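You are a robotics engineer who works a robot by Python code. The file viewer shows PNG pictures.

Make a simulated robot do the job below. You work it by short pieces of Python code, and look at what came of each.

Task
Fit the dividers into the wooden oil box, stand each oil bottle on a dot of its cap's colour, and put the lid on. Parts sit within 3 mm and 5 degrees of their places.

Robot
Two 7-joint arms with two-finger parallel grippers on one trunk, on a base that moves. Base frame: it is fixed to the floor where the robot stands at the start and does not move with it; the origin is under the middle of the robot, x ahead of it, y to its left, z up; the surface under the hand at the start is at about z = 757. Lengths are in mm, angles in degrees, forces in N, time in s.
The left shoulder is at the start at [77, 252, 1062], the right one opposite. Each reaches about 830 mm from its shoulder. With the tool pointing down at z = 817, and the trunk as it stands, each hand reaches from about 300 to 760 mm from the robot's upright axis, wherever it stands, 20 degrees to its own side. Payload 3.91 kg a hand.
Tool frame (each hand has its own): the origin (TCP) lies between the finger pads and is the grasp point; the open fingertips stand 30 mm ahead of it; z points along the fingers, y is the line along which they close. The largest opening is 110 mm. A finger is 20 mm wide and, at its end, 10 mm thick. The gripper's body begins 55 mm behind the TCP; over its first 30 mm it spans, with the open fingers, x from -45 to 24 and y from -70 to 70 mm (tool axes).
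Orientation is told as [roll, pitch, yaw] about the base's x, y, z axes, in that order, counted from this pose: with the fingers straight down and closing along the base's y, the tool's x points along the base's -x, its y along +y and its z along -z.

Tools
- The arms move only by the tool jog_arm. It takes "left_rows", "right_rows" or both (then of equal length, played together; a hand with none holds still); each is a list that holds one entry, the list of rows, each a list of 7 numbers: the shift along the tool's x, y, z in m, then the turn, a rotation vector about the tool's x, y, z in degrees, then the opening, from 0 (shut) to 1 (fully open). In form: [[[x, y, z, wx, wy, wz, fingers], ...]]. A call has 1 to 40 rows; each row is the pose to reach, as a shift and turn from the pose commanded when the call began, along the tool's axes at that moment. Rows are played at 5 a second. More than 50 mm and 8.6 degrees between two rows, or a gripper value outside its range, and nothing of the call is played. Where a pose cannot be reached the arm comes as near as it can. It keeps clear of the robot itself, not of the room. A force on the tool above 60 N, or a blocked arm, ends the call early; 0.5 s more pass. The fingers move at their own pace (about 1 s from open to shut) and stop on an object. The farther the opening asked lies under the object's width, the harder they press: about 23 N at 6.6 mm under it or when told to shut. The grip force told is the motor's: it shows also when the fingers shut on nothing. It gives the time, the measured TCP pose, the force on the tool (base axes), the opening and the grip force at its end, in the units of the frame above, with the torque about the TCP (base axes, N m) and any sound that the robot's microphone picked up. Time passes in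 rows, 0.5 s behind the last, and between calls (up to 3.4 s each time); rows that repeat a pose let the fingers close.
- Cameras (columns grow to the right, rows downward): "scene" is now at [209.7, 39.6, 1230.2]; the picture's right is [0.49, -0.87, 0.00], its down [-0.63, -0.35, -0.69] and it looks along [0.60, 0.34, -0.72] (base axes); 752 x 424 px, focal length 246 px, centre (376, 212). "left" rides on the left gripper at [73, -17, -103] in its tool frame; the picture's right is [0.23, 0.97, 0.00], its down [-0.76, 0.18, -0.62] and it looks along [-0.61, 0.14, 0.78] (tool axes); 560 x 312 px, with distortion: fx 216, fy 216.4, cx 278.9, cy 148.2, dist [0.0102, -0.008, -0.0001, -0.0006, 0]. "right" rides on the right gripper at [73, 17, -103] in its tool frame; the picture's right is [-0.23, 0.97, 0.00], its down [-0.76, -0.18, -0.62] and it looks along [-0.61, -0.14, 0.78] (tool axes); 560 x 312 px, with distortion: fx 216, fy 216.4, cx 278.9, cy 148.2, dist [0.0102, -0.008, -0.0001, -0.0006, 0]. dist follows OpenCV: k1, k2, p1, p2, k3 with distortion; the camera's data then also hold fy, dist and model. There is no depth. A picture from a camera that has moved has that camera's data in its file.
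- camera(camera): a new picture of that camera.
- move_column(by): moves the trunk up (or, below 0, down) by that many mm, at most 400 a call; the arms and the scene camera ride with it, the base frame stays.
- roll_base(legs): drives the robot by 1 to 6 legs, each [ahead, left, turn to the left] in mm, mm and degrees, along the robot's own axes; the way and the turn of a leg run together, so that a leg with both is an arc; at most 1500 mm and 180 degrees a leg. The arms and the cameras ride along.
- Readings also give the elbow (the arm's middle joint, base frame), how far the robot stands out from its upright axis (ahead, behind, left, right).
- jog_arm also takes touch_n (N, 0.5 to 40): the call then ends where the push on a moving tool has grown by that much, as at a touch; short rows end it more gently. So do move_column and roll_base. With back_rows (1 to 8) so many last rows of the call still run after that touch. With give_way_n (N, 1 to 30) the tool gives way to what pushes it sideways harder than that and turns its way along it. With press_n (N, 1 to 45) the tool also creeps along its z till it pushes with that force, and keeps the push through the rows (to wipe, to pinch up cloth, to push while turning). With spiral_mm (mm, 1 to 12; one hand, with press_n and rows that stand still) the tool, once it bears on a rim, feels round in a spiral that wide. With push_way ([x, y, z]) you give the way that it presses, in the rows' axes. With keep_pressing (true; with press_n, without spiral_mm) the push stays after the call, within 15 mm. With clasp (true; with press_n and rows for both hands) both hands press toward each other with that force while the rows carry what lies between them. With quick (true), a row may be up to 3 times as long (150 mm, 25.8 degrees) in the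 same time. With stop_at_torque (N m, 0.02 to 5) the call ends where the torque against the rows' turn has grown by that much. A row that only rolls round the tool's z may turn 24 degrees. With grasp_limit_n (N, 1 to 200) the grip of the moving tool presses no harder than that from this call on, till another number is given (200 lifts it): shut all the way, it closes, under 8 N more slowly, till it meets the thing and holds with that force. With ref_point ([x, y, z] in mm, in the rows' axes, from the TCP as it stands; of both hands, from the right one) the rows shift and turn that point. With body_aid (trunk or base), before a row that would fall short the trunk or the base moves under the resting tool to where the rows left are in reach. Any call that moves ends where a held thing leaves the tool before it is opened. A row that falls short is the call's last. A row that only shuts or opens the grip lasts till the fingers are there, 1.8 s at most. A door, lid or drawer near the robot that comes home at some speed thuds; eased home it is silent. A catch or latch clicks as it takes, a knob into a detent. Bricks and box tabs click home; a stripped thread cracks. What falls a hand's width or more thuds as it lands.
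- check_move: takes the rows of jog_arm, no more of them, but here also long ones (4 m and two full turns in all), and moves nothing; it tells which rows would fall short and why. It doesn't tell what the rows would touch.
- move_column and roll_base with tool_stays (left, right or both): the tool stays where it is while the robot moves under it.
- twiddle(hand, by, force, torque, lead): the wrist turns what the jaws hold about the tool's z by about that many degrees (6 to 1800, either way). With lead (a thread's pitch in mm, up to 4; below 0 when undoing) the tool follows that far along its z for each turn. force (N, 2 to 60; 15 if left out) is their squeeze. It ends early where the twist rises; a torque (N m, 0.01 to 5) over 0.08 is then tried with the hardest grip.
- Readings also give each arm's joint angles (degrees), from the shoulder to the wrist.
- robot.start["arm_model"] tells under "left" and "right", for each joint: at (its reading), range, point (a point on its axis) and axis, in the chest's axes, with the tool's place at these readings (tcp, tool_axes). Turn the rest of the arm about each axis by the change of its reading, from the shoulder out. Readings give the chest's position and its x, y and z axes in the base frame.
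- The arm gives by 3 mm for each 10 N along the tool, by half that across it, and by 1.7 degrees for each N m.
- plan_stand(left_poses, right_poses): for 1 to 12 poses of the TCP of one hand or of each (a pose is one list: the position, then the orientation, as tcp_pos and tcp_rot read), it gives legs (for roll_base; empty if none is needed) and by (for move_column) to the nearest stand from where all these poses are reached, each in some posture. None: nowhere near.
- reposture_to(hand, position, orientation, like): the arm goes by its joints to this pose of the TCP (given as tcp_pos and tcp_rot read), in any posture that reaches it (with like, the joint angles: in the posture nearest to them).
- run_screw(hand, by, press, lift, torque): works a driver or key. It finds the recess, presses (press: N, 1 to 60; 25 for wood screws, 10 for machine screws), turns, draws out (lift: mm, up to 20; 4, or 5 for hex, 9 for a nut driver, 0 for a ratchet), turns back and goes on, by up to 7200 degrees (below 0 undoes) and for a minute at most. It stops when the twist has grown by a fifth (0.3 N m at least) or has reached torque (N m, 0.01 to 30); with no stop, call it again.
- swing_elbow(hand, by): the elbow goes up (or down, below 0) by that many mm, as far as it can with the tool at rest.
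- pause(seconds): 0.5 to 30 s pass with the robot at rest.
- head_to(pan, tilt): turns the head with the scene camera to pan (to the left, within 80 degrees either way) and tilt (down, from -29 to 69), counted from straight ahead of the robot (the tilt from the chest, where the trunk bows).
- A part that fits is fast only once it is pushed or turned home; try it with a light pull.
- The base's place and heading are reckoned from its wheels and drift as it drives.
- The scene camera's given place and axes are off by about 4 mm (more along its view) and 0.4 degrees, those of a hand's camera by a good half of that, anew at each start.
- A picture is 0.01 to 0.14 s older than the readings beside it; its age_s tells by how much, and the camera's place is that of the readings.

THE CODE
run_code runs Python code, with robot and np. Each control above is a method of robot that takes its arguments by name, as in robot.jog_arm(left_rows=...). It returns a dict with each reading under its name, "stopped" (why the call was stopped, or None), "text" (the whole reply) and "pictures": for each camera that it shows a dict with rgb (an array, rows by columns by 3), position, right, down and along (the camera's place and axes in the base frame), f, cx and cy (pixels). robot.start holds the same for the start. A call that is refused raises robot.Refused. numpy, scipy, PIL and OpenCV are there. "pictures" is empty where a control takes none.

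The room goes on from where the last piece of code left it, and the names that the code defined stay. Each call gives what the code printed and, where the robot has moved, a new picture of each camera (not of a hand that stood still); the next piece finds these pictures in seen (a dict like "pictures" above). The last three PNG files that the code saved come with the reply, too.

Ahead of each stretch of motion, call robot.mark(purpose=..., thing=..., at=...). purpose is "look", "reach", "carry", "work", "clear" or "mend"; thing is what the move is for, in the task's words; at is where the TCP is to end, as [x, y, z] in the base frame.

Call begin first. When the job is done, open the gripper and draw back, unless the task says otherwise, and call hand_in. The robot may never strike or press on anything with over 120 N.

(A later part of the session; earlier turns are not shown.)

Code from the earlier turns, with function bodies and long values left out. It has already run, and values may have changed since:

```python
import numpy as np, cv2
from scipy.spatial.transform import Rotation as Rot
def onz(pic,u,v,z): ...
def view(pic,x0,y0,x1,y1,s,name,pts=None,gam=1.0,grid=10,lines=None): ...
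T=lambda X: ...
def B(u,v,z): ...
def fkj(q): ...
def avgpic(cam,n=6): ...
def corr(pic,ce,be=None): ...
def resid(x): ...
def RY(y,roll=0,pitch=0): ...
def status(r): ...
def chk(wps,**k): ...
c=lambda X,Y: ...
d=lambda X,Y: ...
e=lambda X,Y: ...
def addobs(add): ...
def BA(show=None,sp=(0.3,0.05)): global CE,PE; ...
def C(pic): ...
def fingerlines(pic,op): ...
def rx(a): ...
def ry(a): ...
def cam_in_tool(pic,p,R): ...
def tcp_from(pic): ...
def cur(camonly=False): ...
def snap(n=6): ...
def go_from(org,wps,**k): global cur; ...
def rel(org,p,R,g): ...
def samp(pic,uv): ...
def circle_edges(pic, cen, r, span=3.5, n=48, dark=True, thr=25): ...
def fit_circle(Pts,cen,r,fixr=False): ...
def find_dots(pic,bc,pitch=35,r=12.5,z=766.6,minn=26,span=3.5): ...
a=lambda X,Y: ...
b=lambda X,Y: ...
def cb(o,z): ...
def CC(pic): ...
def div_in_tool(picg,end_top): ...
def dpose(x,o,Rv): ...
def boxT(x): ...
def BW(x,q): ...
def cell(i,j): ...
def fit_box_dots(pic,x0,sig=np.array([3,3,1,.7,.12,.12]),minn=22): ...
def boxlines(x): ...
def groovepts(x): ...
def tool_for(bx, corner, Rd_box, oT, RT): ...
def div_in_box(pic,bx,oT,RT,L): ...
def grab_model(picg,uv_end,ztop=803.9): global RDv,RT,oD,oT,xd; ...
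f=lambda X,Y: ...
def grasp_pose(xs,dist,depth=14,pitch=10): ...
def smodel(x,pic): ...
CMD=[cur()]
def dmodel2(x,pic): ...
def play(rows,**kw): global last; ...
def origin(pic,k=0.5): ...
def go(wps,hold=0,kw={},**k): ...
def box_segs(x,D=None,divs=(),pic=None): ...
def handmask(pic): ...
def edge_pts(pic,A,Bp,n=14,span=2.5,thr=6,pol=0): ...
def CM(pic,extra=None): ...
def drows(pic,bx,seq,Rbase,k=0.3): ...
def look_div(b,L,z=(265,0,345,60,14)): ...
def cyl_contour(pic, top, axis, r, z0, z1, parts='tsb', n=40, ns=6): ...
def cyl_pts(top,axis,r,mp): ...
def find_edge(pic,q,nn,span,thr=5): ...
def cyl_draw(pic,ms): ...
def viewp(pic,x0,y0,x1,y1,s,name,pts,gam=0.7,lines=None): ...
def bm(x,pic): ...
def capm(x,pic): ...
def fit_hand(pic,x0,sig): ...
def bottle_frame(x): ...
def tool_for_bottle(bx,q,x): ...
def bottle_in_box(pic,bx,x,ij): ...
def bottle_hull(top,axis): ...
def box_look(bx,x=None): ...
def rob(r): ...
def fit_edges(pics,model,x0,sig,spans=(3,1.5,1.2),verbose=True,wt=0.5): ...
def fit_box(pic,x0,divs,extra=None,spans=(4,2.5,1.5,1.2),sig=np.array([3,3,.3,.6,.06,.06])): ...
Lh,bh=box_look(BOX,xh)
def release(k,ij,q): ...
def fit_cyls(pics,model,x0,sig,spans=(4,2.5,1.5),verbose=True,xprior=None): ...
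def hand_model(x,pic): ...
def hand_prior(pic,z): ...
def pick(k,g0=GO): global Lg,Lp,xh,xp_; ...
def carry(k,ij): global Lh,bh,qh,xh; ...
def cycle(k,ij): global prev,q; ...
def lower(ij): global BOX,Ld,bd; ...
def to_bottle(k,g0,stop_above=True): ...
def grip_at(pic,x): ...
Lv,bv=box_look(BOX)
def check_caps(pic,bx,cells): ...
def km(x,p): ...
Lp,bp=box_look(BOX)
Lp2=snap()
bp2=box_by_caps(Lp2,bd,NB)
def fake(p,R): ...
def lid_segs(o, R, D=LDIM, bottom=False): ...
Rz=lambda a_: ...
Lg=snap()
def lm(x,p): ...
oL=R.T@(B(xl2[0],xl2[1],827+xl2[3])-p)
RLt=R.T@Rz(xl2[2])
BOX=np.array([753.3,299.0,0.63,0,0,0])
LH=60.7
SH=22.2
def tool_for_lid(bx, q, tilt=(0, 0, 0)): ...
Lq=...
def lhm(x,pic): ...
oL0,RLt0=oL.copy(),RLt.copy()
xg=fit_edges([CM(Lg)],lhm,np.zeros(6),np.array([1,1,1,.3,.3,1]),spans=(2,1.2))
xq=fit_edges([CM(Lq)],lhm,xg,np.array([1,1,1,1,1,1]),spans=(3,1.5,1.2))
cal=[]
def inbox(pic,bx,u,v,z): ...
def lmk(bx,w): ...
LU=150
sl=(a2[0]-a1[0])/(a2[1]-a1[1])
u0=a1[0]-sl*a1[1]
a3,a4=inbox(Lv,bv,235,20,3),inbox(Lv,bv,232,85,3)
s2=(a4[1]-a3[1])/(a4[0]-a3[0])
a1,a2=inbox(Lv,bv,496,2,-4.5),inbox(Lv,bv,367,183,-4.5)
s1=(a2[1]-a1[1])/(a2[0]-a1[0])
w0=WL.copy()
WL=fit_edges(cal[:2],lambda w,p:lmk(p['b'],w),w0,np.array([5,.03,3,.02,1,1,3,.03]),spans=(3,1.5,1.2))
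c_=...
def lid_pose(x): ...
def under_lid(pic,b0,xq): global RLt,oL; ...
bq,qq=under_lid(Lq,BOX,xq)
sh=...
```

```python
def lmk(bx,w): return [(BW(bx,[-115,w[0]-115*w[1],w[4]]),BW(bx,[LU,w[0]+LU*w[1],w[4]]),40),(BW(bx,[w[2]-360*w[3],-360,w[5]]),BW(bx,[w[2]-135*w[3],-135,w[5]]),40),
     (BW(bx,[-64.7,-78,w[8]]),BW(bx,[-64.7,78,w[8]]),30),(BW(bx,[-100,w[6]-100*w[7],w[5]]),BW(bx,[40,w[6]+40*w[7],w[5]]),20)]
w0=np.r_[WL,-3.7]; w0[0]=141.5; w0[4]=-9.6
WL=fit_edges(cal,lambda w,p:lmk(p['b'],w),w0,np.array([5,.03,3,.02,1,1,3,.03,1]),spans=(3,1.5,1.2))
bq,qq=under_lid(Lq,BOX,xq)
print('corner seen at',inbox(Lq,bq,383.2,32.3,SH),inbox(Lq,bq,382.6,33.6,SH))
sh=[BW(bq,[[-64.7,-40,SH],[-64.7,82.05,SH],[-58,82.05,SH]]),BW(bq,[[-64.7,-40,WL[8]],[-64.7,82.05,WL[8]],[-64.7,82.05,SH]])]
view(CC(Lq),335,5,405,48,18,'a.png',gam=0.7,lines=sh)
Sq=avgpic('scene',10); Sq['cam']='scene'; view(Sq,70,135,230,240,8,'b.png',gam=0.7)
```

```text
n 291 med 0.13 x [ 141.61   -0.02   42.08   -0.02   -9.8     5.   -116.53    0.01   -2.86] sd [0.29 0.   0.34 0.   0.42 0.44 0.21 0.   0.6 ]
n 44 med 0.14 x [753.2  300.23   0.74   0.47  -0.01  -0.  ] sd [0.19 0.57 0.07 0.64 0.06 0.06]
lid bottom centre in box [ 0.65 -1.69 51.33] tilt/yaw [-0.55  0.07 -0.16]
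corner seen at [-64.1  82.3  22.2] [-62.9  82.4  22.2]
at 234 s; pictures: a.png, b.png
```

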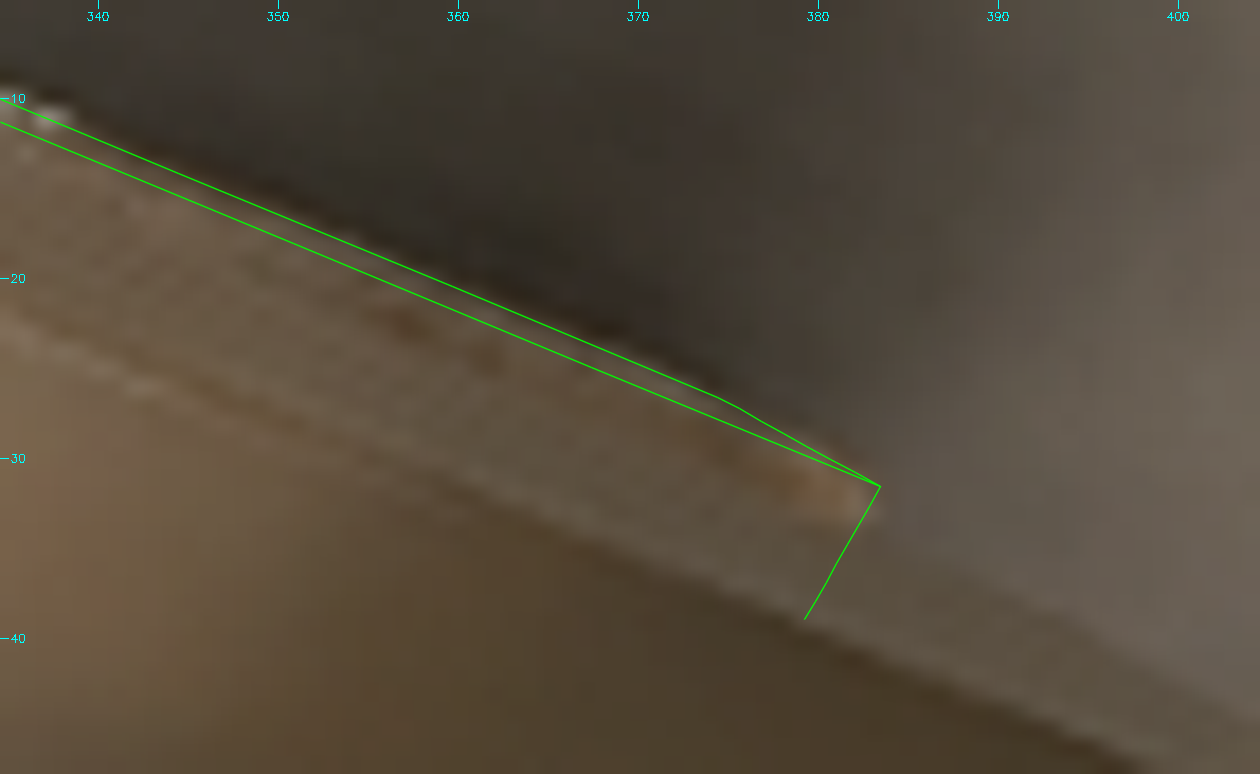

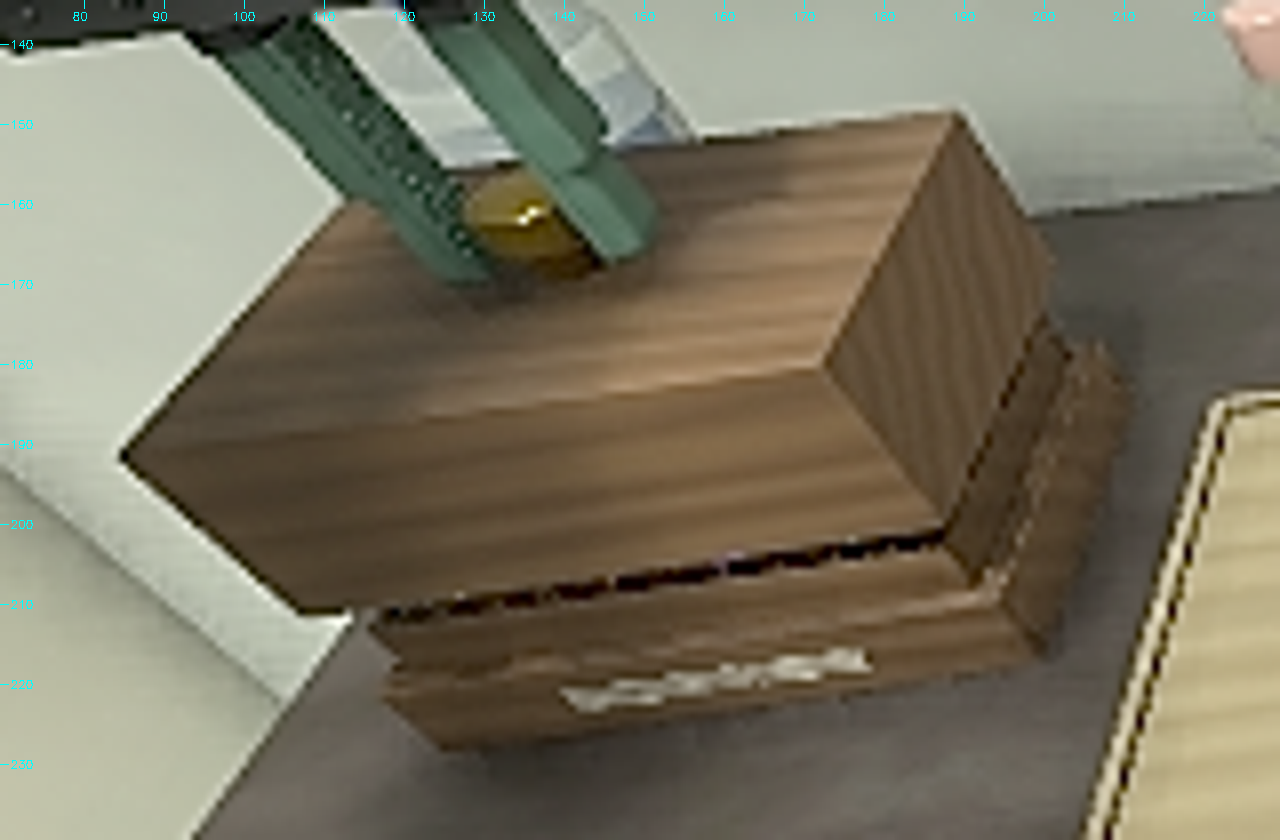

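```python
xq2=xq-xg; bq,qq=under_lid(Lq,BOX,xq2)
org=origin(Lq,0.3)
play([rel(org,*tool_for_lid(bq,[0,0.1,z_]),0) for z_ in (49,45.5,42.5)],touch_n=3)
Lq2=snap(10); xq=fit_edges([CM(Lq2)],lhm,xq,np.array([.5,.5,.5,.3,.3,.5]),spans=(2,1.2)); bq2,qq=under_lid(Lq2,BOX,xq-xg)
def showc(pic,bq):
    sh=[BW(bq,[[-64.7,-40,SH],[-64.7,82.05,SH],[-58,82.05,SH]]),BW(bq,[[-64.7,-40,WL[8]],[-64.7,82.05,WL[8]],[-64.7,82.05,SH]])]
    view(CC(pic),345,8,415,51,18,'a.png',gam=0.7,lines=sh)
showc(Lq2,bq2)
```

```text
n 44 med 0.14 x [753.2  300.23   0.74   0.47  -0.01  -0.  ] sd [0.19 0.57 0.07 0.64 0.06 0.06]
lid bottom centre in box [ 0.78 -1.65 51.28] tilt/yaw [-0.41  0.12 -0.06]
t 234.6 stop None | T [748.7 297.7 905. ] rot [ 0.3 -0.4] 6.0 F [-0.3, 1.0, -3.1] M [0.01, 0.0, 0.0] open 27.4 grip 23.1
   q [0.9, 85.7, 46.3, 70.3, 81.2, -101.9, 23.8] elbow [ 452.5  360.4 1034. ]
   > left joints allow a turn about the tool's z of: [190.0, -140.0]
   meas-cmd [ 0.6 -1.2 -0.4 -0.1  0.   0.1]
n 53 med 0.05 x [ 0.07  0.34 -0.06 -0.46  0.04 -0.19] sd [0.2  0.18 0.13 0.22 0.17 0.12]
n 42 med 0.11 x [753.02 299.05   0.77   0.48  -0.01  -0.  ] sd [0.17 0.58 0.07 0.63 0.06 0.06]
lid bottom centre in box [ 0.21  0.37 42.2 ] tilt/yaw [-0.08  0.09 -0.13]
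at 235 s; pictures: scene, left, a.png
```

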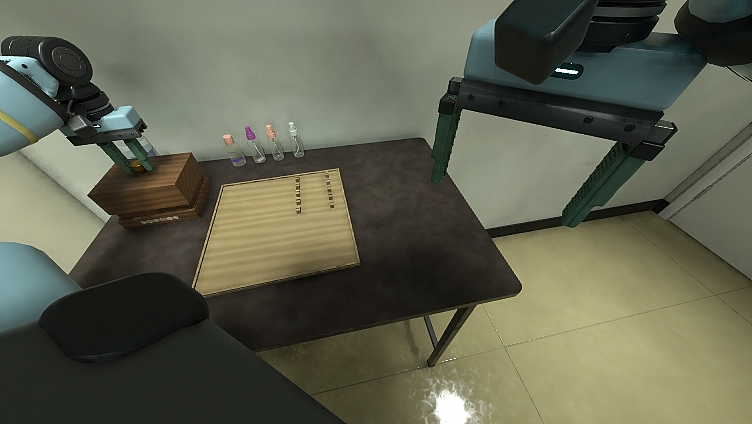

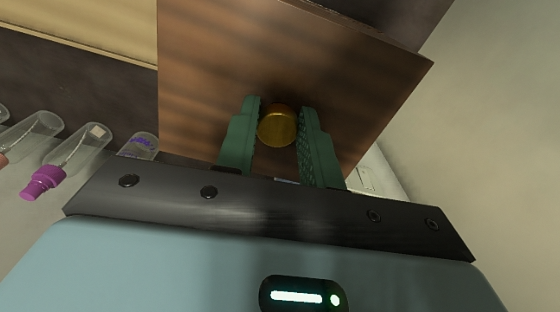

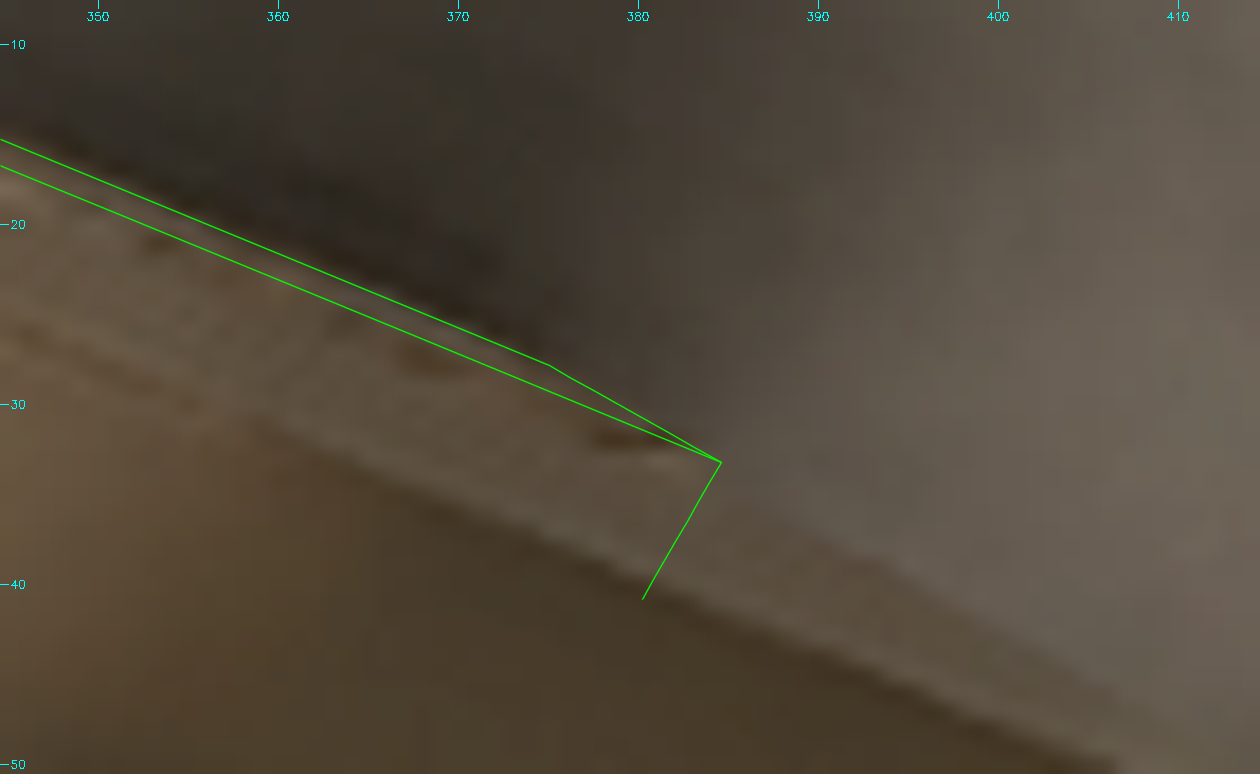

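```python
org=origin(Lq2,0.15)
play([rel(org,*tool_for_lid(bq2,[0,0.1,z_]),0) for z_ in (40.5,38.5,36,32,28,24.5,22,19.5)],touch_n=10)
Lq3=snap(10); xq=fit_edges([CM(Lq3)],lhm,xq,np.array([.5,.5,.5,.5,.5,.5]),spans=(3,2,1.2)); bq3,qq=under_lid(Lq3,BOX,xq-xg)
Sq=avgpic('scene',10); view(Sq,70,135,230,240,8,'b.png',gam=0.7)
```

```text
t 236.4 stop None | T [748.8 299.4 885.1] rot [ 0.1 -0.2] 5.8 F [1.6, 0.9, 1.7] M [-0.13, 0.07, 0.02] open 27.4 grip 22.9
   q [0.3, 84.6, 44.4, 70.7, 81.6, -99.2, 23.9] elbow [ 449.   363.7 1025.9]
   > left joints allow a turn about the tool's z of: [190.0, -140.0]
   meas-cmd [ 0.2  0.4  2.6 -0.3  0.1 -0.1]
n 49 med 0.04 x [ 0.01  0.22 -0.07 -0.52 -0.02 -0.23] sd [0.22 0.22 0.14 0.27 0.21 0.12]
n 42 med 0.06 x [752.24 299.05   0.83   0.78  -0.02  -0.  ] sd [0.22 0.18 0.06 0.25 0.06 0.06]
lid bottom centre in box [-0.29  0.42 22.12] tilt/yaw [-0.22  0.08 -0.06]
at 236 s; pictures: scene, left, b.png
```

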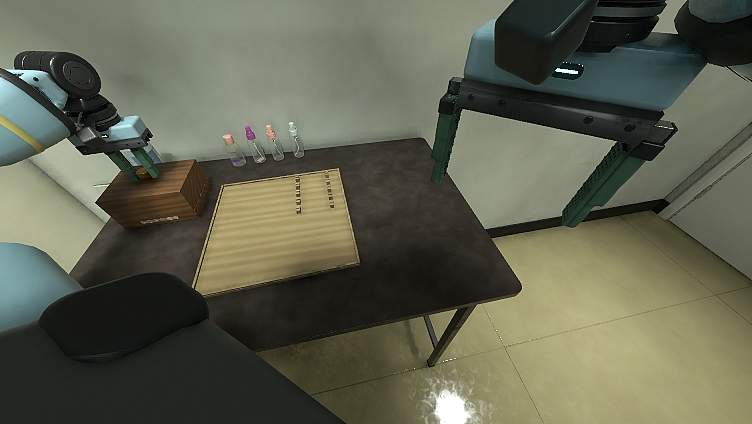

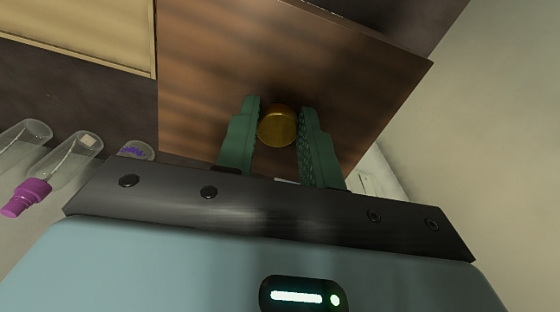

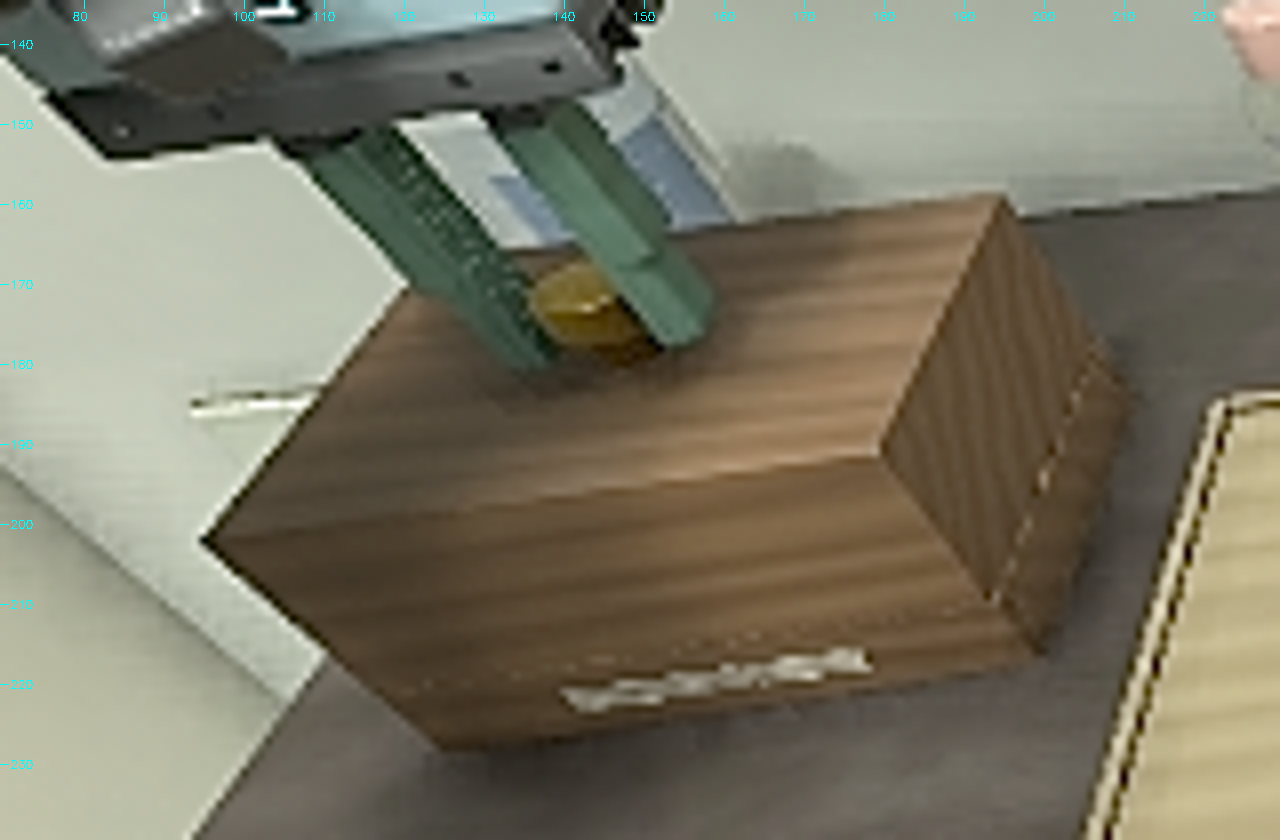

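```python
p0,R0c=CMD[0]
robot.mark(purpose="work",thing="lid",at=cur()[0].tolist())
play([rel(CMD[0],p0-[0,0,z_],R0c,0) for z_ in (1.5,3)])
Lq4=snap(8); xq=fit_edges([CM(Lq4)],lhm,xq,np.array([.5,.5,.5,.5,.5,.5]),spans=(3,2,1.2)); _=under_lid(Lq4,BOX,xq-xg)
p1,R1c=CMD[0]; Pe=B(620,255,1000)
robot.mark(purpose="clear",thing="lid",at=Pe.tolist())
up=p0+[0,0,1.5]
play([rel(CMD[0],up,R1c,0),rel(CMD[0],up,R1c,0.42),rel(CMD[0],up,R1c,0.42)])
wps=[(up+[0,0,45],R1c,0.6),(Pe,RY(0),1.0)]
t=robot.check_move(left_rows=[go_from(CMD[0],wps,rnd=14)])['text']; print(t)
if 'every row' in t: go(wps,rnd=14)
Lf=snap(8); Sf=avgpic('scene',10)
view(Sf,70,110,380,310,4,'b.png',gam=0.7); view(Lf,200,40,420,200,5,'a.png',gam=0.7)
```

```text
t 237.0 stop None | T [748.7 299.4 885. ] rot [ 0.2 -0.6] 5.9 F [2.0, 2.3, 9.8] M [-0.06, -0.03, 0.06] open 27.4 grip 23.2
   q [0.3, 84.4, 44.4, 70.9, 81.3, -99.0, 24.0] elbow [ 449.   363.7 1025.9]
   > left joints allow a turn about the tool's z of: [190.0, -140.0]
   meas-cmd [-0.2 -0.3  5.  -0.1 -0.2 -0.1]
n 53 med 0.06 x [ 0.11  0.13 -0.08 -0.47  0.38 -0.21] sd [0.22 0.22 0.13 0.27 0.21 0.12]
n 47 med 0.1 x [751.56 297.69   0.76  -0.03  -0.01  -0.01] sd [0.17 0.16 0.06 0.23 0.06 0.06]
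lid bottom centre in box [-0.21  0.43 21.87] tilt/yaw [-0.09  0.09 -0.04]
t 237.9 stop None | T [746.5 297.3 884. ] rot [ 0.2 -0.6] 5.9 F [-0.6, -0.3, -1.0] M [-0.01, -0.02, 0.02] open 45.9 grip 0.0
   q [0.5, 83.9, 44.7, 71.7, 80.9, -99.3, 24.4] elbow [ 450.   364.9 1026.1]
   > left joints allow a turn about the tool's z of: [190.0, -140.0]
   meas-cmd [-1.5 -1.3 -0.8 -0.1 -0.2 -0.1]
every row is in reach
t 240.2 stop None | T [ 619.4  253.3 1002.1] rot [0.2 0. ] 0.1 F [-0.2, -0.5, -0.4] M [0.05, 0.0, 0.01] open 109.9 grip 0.0
   q [-46.1, 74.5, 104.2, 104.5, 93.3, -115.6, 40.7] elbow [ 388.6  410.1 1056.5]
   > left joints allow a turn about the tool's z of: [210.0, -130.0]
   meas-cmd [-1.3 -1.6  2.3  0.2  0.   0.1]
at 240 s; pictures: scene, left, b.png, a.png
```

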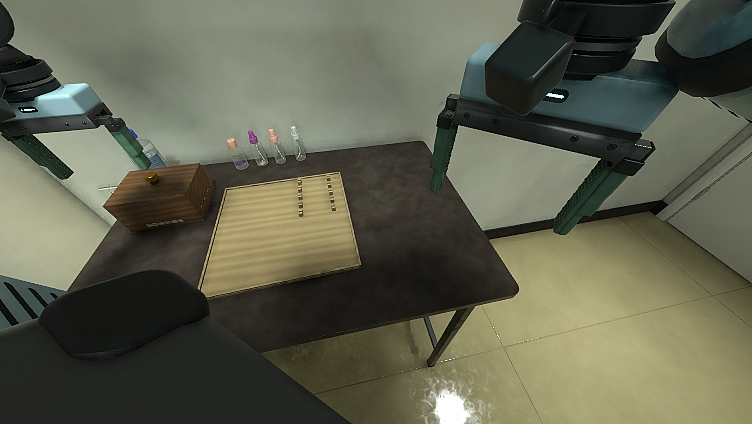

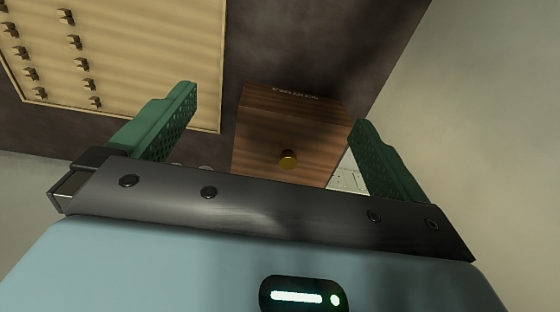

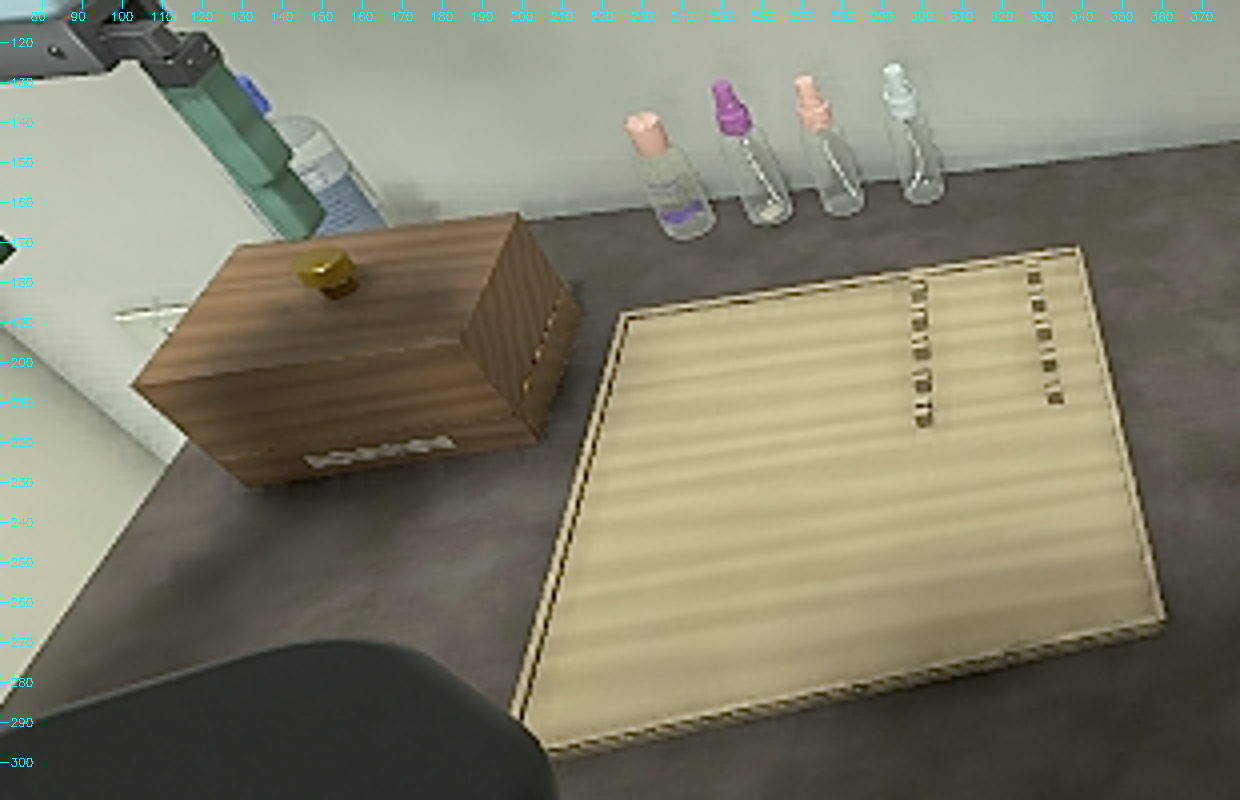

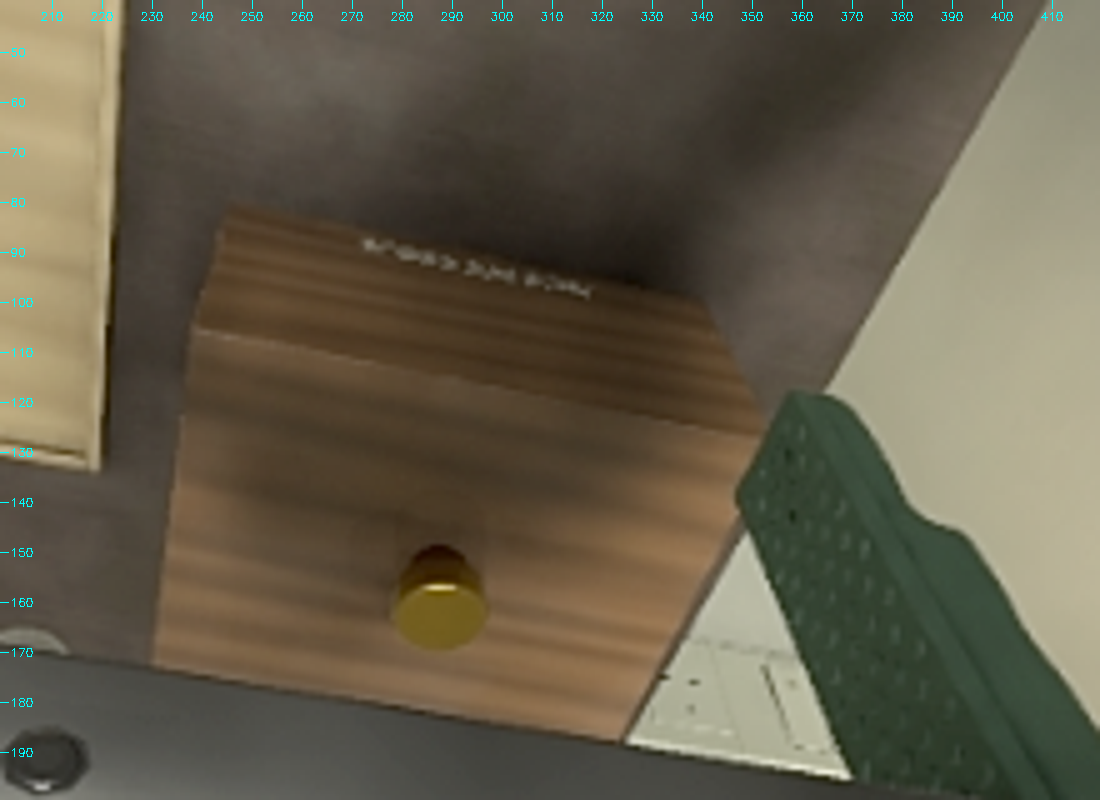

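Request:
hand_in()

```text
Handed in.
```

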